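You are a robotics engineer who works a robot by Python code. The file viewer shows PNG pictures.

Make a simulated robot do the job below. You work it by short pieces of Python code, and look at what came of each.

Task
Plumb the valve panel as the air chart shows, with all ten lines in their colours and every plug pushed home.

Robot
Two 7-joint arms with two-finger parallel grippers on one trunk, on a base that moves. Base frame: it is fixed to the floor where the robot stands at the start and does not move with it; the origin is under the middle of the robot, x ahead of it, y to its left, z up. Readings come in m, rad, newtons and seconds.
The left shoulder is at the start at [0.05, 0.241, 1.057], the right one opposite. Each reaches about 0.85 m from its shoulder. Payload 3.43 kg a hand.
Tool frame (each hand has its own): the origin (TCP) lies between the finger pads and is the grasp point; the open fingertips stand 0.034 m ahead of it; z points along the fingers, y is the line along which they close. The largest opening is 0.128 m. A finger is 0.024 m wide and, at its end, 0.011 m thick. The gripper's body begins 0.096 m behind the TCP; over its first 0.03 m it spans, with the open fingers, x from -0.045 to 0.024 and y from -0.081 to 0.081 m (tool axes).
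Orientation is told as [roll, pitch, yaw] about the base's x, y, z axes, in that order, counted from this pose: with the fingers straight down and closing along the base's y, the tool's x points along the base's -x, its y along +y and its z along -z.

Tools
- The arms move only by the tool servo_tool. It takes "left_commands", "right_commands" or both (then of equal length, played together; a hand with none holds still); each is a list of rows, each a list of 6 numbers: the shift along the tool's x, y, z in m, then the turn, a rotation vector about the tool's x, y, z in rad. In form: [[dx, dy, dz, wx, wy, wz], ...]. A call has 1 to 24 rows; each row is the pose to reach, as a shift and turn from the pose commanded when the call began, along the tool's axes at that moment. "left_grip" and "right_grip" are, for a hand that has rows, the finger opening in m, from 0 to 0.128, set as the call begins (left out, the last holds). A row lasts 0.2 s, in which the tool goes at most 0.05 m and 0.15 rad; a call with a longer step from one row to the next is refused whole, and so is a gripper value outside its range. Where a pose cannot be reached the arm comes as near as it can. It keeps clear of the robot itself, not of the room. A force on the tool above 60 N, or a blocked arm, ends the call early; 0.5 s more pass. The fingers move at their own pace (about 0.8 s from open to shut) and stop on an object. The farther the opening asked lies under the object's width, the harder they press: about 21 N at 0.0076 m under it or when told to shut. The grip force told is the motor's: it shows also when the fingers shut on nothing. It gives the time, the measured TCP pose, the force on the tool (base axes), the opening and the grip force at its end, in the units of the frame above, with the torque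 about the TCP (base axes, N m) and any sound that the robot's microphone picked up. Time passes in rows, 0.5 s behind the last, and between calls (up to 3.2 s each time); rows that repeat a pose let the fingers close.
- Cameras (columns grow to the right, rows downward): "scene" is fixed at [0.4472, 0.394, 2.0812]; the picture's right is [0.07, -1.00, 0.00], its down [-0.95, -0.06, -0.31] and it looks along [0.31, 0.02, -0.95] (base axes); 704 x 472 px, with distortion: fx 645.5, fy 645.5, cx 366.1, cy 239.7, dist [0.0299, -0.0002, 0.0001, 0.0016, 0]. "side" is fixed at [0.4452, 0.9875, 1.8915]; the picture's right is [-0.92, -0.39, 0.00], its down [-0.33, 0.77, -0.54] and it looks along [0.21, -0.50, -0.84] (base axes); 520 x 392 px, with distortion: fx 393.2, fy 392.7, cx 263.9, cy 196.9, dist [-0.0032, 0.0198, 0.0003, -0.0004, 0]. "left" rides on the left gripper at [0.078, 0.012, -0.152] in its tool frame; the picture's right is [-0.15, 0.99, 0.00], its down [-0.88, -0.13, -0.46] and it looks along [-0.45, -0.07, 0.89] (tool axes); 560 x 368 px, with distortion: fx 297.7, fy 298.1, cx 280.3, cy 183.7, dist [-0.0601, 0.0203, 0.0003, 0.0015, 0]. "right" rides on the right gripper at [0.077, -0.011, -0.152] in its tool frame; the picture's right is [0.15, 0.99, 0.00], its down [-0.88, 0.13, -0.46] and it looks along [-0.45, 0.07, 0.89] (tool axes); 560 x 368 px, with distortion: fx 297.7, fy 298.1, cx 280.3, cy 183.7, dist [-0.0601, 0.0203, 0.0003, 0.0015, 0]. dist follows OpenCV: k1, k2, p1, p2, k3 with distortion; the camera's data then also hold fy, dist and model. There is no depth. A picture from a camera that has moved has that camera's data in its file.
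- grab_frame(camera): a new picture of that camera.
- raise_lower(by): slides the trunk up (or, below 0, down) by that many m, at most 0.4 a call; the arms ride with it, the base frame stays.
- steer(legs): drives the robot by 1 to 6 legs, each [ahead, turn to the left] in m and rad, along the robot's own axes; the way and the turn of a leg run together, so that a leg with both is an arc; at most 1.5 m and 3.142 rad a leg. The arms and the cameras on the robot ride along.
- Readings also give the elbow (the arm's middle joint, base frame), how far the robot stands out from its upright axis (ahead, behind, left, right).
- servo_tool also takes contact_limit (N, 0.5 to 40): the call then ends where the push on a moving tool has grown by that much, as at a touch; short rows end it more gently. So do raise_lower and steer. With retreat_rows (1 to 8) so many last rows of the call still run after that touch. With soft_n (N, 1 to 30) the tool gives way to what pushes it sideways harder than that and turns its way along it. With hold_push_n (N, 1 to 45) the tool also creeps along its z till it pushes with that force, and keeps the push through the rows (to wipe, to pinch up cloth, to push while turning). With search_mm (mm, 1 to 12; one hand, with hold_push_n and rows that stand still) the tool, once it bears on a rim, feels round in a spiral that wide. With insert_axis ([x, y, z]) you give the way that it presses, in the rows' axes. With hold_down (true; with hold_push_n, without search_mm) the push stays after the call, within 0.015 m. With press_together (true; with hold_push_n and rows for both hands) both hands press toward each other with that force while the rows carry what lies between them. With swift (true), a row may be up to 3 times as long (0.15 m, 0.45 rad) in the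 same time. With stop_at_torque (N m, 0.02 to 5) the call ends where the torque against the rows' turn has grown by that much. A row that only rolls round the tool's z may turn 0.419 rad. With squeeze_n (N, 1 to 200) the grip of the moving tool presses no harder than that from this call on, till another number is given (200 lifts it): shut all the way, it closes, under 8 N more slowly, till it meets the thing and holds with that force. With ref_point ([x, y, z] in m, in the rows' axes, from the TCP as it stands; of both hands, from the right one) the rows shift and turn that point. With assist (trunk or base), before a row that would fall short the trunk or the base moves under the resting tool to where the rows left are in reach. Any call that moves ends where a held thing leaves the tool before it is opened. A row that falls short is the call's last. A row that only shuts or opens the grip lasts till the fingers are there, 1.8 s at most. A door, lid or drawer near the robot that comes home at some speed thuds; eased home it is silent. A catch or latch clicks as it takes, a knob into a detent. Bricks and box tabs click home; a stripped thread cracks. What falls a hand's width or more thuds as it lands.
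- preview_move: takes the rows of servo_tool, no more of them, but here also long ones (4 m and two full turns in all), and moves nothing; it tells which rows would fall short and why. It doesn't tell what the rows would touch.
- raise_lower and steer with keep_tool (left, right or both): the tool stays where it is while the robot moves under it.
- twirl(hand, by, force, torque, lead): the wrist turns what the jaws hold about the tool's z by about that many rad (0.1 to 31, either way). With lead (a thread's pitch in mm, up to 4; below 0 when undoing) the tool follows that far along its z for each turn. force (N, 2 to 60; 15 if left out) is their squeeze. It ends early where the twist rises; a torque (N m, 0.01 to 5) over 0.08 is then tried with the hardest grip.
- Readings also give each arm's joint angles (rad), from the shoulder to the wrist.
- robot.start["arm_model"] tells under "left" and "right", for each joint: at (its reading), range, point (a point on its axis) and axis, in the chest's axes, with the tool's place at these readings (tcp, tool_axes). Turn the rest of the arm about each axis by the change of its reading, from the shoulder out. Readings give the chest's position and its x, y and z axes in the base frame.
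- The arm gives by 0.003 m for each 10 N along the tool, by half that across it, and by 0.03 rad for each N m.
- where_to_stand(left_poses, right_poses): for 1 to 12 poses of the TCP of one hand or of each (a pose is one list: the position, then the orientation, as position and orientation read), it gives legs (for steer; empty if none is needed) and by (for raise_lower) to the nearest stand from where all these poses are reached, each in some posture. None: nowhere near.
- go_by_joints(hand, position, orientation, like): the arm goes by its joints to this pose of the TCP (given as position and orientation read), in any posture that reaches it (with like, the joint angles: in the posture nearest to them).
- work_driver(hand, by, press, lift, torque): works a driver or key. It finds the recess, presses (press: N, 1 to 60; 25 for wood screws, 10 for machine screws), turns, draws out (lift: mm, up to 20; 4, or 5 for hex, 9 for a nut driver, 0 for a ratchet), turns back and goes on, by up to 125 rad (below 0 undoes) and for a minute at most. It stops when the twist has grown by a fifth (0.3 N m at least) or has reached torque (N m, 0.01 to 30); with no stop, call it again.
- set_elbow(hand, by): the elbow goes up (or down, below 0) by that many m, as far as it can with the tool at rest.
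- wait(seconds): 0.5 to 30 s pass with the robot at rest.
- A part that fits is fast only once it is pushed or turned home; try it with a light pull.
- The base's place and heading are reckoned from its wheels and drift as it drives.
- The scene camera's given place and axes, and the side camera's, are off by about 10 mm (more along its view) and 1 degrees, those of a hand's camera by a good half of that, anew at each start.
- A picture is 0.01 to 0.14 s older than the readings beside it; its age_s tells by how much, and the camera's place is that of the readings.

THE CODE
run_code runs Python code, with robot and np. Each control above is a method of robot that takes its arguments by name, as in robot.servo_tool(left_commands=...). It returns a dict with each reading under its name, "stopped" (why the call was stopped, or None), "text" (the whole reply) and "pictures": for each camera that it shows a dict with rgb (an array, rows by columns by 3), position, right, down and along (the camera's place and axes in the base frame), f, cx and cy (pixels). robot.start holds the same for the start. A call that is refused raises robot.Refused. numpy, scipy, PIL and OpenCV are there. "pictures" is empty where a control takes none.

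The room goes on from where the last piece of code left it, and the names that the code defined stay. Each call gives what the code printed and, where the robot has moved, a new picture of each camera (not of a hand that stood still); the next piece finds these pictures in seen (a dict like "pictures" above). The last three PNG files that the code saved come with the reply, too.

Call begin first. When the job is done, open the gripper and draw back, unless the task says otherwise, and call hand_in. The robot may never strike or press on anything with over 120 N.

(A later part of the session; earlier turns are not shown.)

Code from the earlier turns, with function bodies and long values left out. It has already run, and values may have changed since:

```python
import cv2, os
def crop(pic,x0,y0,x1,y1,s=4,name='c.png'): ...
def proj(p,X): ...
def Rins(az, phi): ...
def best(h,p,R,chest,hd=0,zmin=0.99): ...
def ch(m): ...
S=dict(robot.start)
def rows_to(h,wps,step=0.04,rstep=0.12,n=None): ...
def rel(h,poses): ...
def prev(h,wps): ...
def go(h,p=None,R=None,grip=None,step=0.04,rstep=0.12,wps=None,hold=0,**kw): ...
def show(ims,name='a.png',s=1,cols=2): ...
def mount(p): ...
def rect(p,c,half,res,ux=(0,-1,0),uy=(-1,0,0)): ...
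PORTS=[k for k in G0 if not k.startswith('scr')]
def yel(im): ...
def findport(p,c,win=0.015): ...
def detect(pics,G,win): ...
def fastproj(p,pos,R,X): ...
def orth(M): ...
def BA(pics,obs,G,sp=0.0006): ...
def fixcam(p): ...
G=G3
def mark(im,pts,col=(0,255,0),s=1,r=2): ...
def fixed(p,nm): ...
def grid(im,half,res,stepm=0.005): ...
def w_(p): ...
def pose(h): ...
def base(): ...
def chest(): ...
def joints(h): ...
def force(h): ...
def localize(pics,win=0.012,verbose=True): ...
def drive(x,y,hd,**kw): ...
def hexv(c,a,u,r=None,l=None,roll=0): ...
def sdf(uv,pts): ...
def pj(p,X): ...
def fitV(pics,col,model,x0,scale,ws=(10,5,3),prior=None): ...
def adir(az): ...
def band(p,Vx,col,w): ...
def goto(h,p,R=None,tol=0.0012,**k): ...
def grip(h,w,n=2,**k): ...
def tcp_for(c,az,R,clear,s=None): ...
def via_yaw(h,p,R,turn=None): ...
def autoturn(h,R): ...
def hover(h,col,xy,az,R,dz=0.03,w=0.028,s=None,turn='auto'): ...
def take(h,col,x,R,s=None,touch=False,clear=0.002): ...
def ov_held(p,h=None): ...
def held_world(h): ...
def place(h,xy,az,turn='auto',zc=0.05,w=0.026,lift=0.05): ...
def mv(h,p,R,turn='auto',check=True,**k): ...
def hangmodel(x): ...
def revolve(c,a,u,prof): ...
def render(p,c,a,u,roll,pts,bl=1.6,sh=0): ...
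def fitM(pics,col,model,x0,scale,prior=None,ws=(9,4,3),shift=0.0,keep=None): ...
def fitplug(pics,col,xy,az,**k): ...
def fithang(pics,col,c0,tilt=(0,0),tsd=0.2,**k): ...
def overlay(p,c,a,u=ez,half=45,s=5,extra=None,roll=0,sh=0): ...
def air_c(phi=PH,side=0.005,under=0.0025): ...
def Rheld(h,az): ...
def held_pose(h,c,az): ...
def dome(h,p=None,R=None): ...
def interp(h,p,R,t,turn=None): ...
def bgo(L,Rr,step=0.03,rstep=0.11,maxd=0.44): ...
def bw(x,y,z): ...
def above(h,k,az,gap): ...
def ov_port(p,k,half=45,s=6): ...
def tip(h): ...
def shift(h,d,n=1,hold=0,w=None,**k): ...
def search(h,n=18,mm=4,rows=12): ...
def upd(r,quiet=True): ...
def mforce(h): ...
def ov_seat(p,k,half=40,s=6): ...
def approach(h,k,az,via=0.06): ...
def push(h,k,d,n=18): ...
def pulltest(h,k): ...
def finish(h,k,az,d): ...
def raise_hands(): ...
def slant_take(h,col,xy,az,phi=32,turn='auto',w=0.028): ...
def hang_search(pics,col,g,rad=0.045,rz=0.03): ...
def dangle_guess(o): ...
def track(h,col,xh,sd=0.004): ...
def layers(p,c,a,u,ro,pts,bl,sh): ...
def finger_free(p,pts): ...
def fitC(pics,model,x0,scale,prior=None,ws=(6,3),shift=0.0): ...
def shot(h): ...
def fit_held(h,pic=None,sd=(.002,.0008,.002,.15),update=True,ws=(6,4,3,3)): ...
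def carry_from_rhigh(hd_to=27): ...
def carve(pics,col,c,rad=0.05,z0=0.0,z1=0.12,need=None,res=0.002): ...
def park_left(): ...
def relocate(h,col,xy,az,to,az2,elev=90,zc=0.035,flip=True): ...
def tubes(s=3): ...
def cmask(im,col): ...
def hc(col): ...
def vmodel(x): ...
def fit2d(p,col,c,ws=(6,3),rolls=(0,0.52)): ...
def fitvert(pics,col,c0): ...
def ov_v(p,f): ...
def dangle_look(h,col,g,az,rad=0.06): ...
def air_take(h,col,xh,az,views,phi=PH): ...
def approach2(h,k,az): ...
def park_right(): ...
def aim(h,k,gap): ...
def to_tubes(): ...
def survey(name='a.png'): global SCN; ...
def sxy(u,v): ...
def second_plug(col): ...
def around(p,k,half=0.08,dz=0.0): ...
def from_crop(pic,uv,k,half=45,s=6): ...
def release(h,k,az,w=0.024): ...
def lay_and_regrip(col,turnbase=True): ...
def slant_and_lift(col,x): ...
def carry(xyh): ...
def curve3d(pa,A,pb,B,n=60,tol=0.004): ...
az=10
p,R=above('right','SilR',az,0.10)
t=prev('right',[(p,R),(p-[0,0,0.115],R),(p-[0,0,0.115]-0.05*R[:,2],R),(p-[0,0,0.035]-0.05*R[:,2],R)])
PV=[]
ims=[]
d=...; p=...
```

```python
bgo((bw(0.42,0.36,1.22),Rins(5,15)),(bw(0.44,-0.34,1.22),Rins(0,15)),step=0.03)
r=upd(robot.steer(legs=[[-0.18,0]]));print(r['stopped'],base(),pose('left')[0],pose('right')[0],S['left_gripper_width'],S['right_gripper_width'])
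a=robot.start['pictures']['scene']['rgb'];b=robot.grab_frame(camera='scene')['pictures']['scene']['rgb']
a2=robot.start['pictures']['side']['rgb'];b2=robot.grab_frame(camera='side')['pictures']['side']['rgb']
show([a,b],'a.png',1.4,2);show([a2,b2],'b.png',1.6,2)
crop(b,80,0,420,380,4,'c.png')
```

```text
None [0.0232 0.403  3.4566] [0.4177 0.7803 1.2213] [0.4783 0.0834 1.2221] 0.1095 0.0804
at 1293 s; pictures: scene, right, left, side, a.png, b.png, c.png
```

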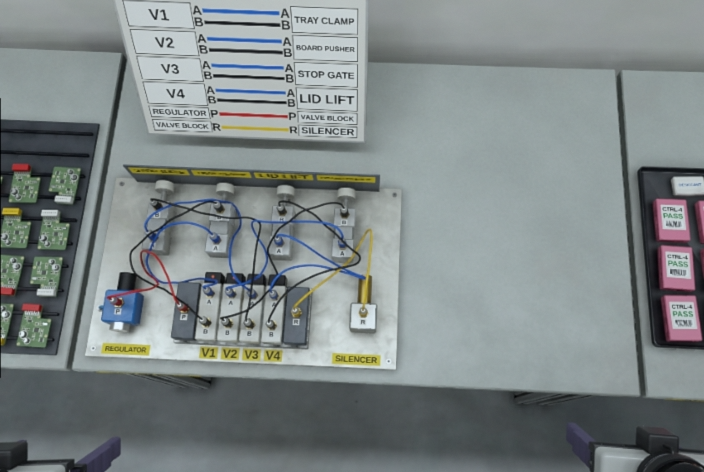

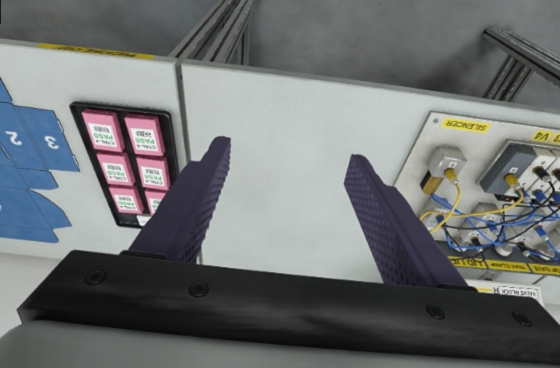

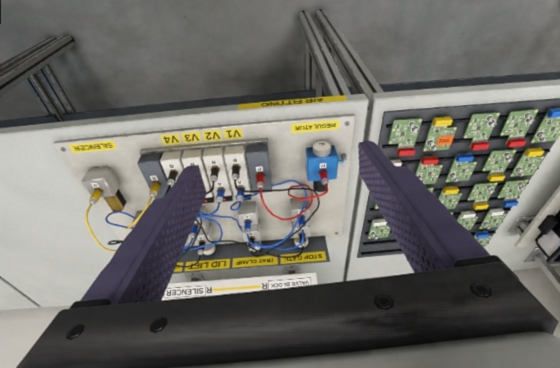

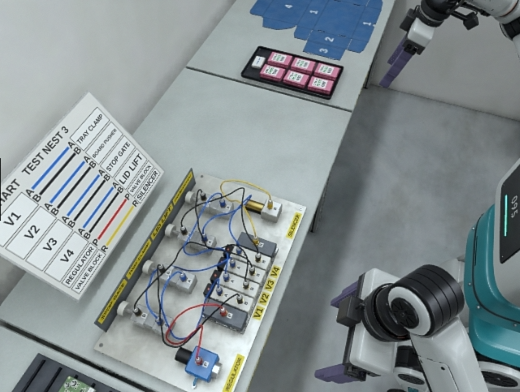

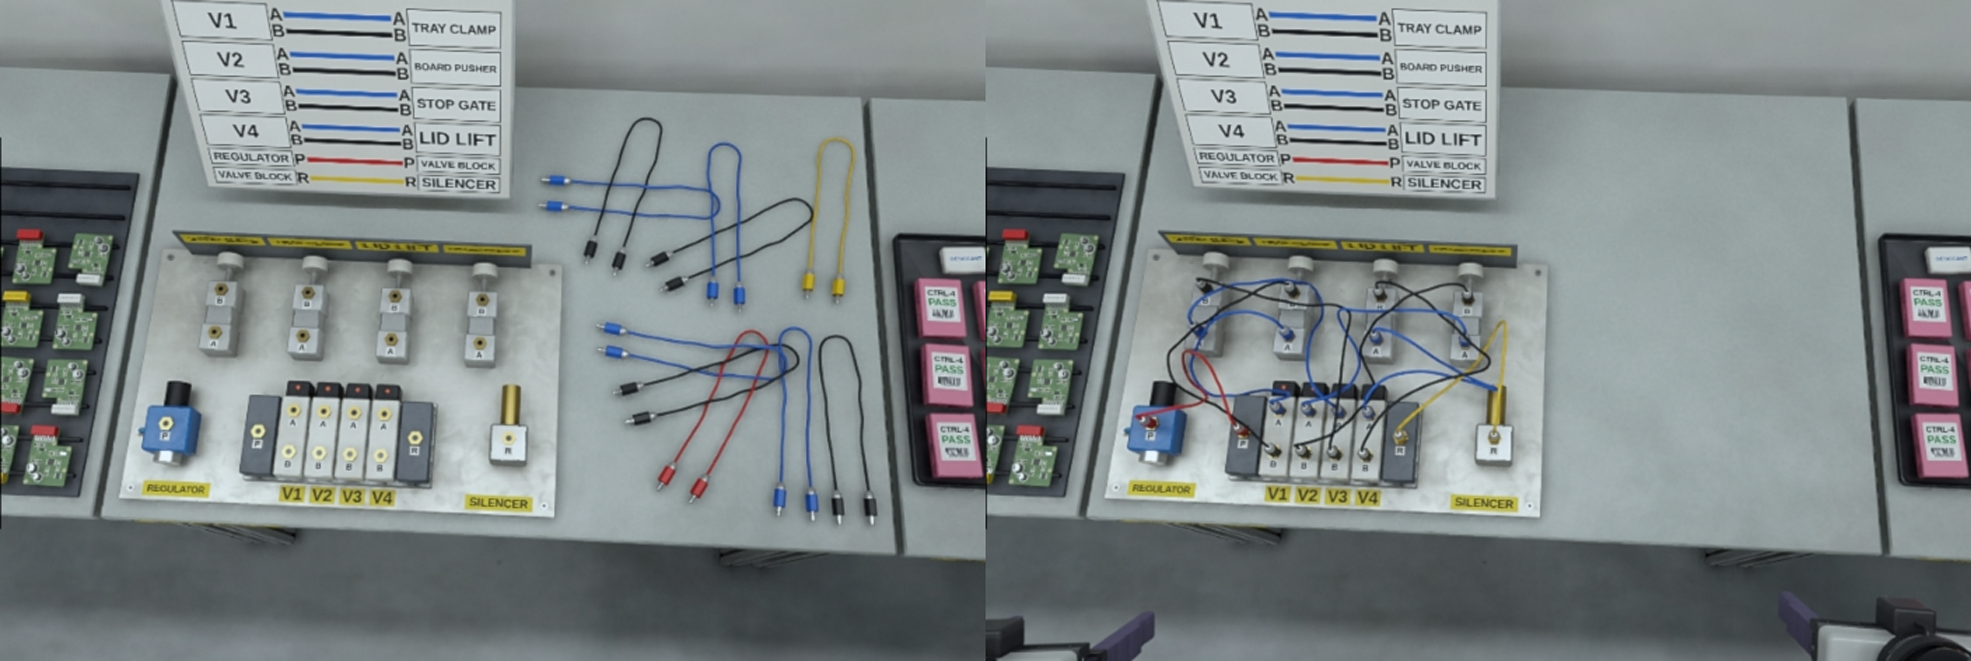

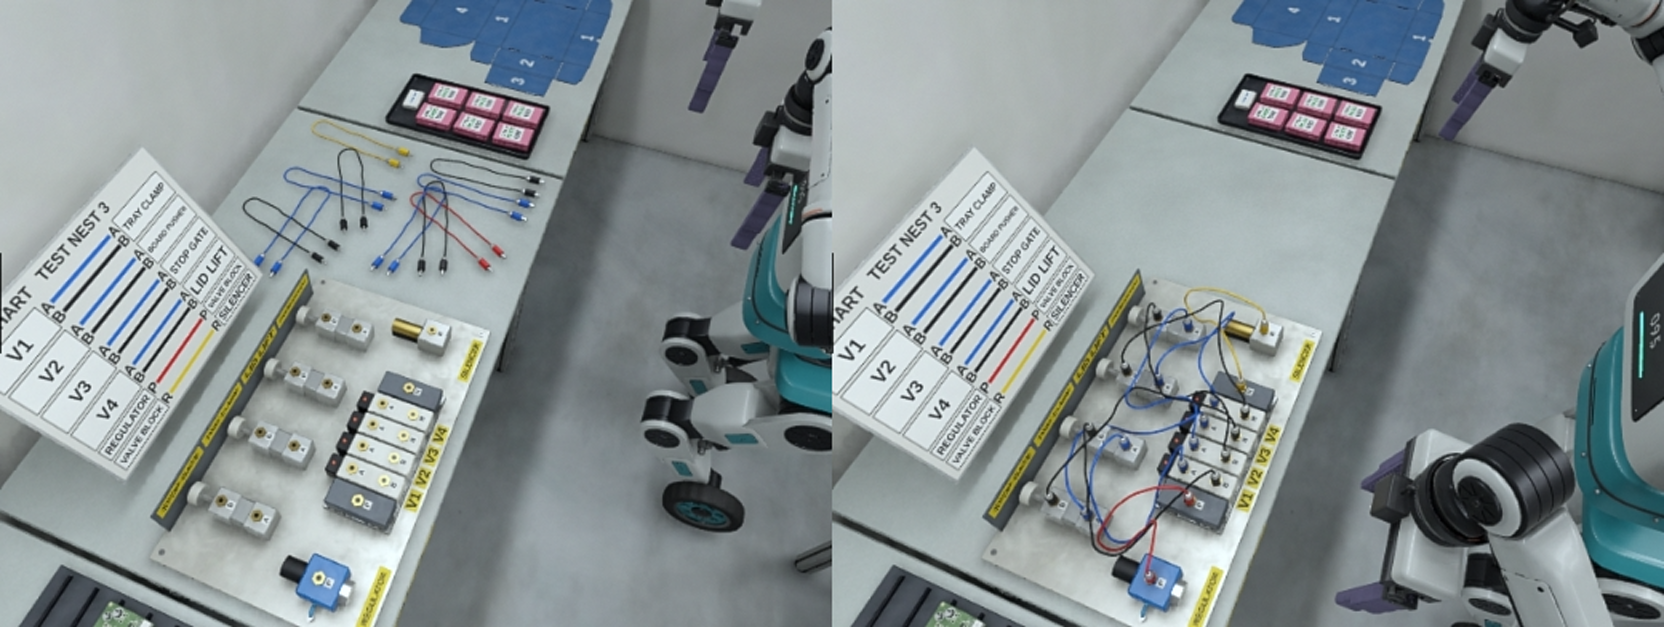

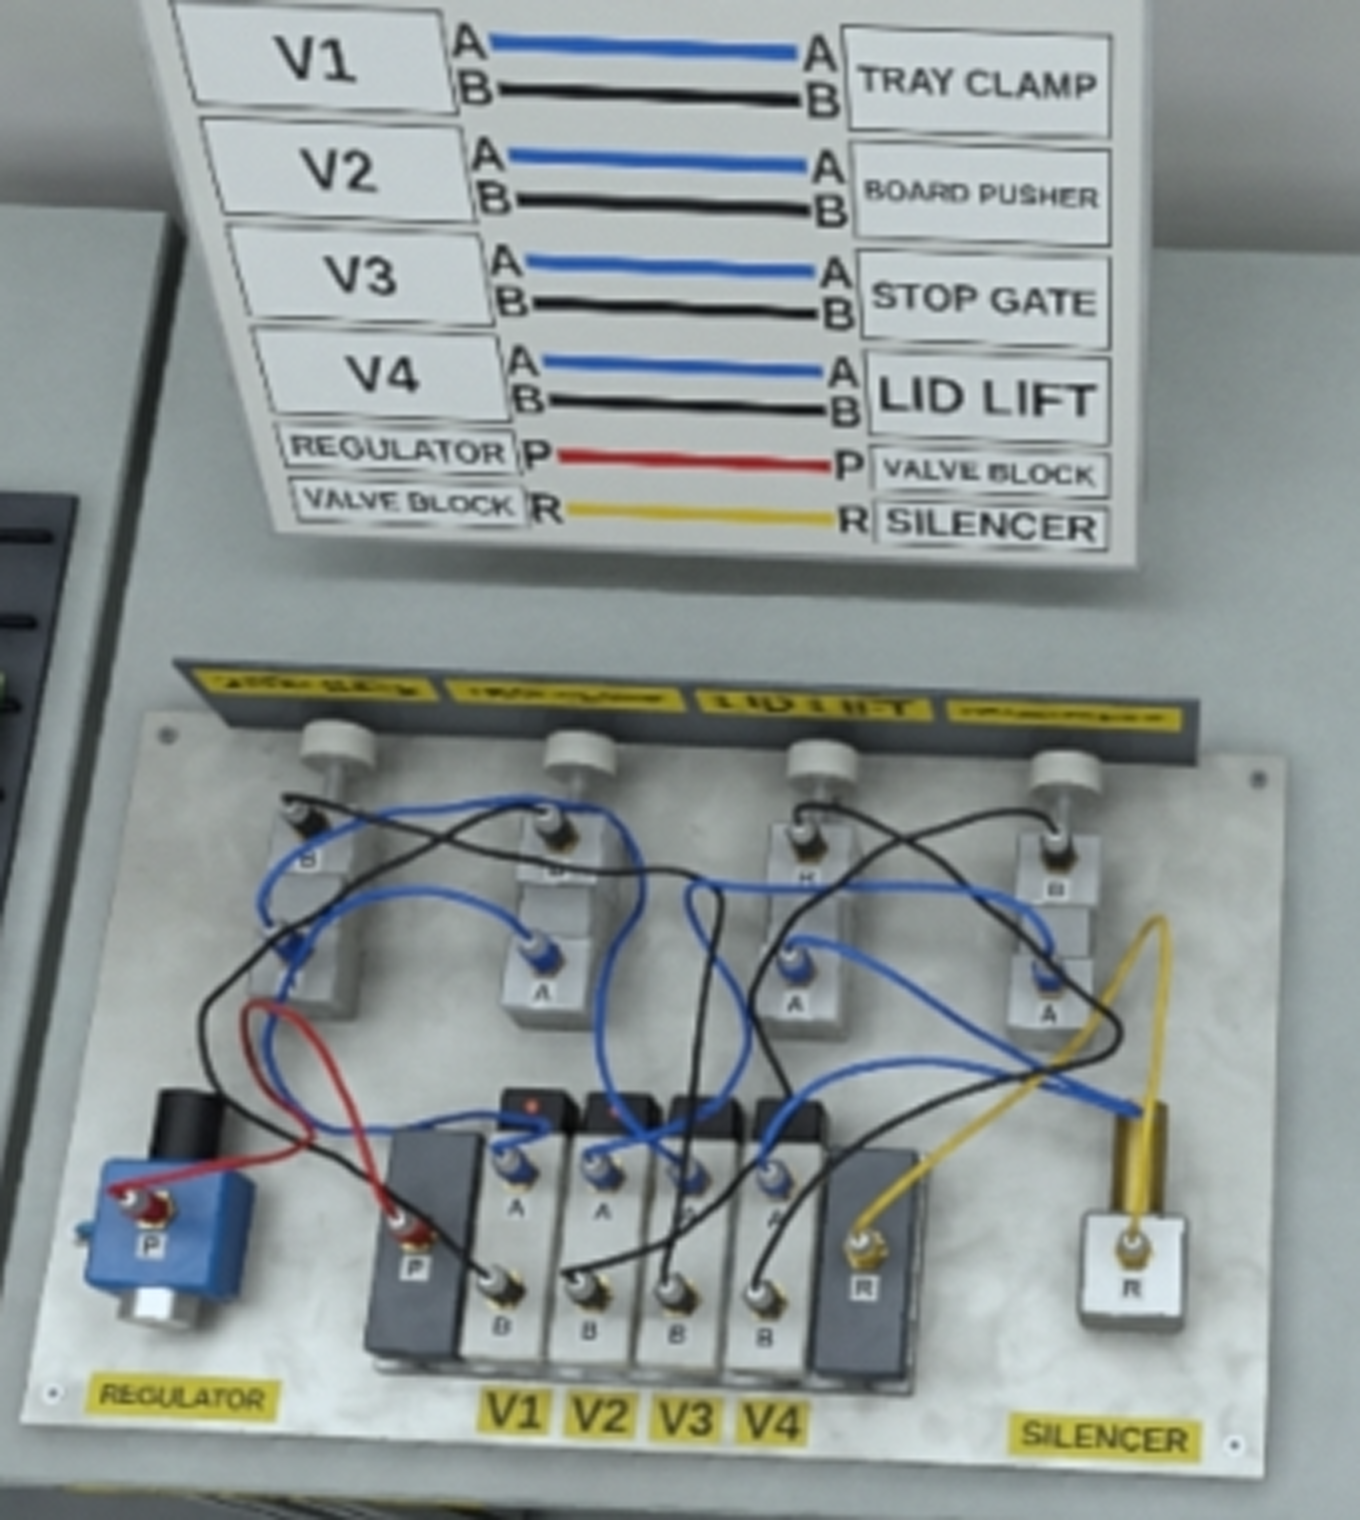

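Request:
hand_in()

```text
Handed in.
```

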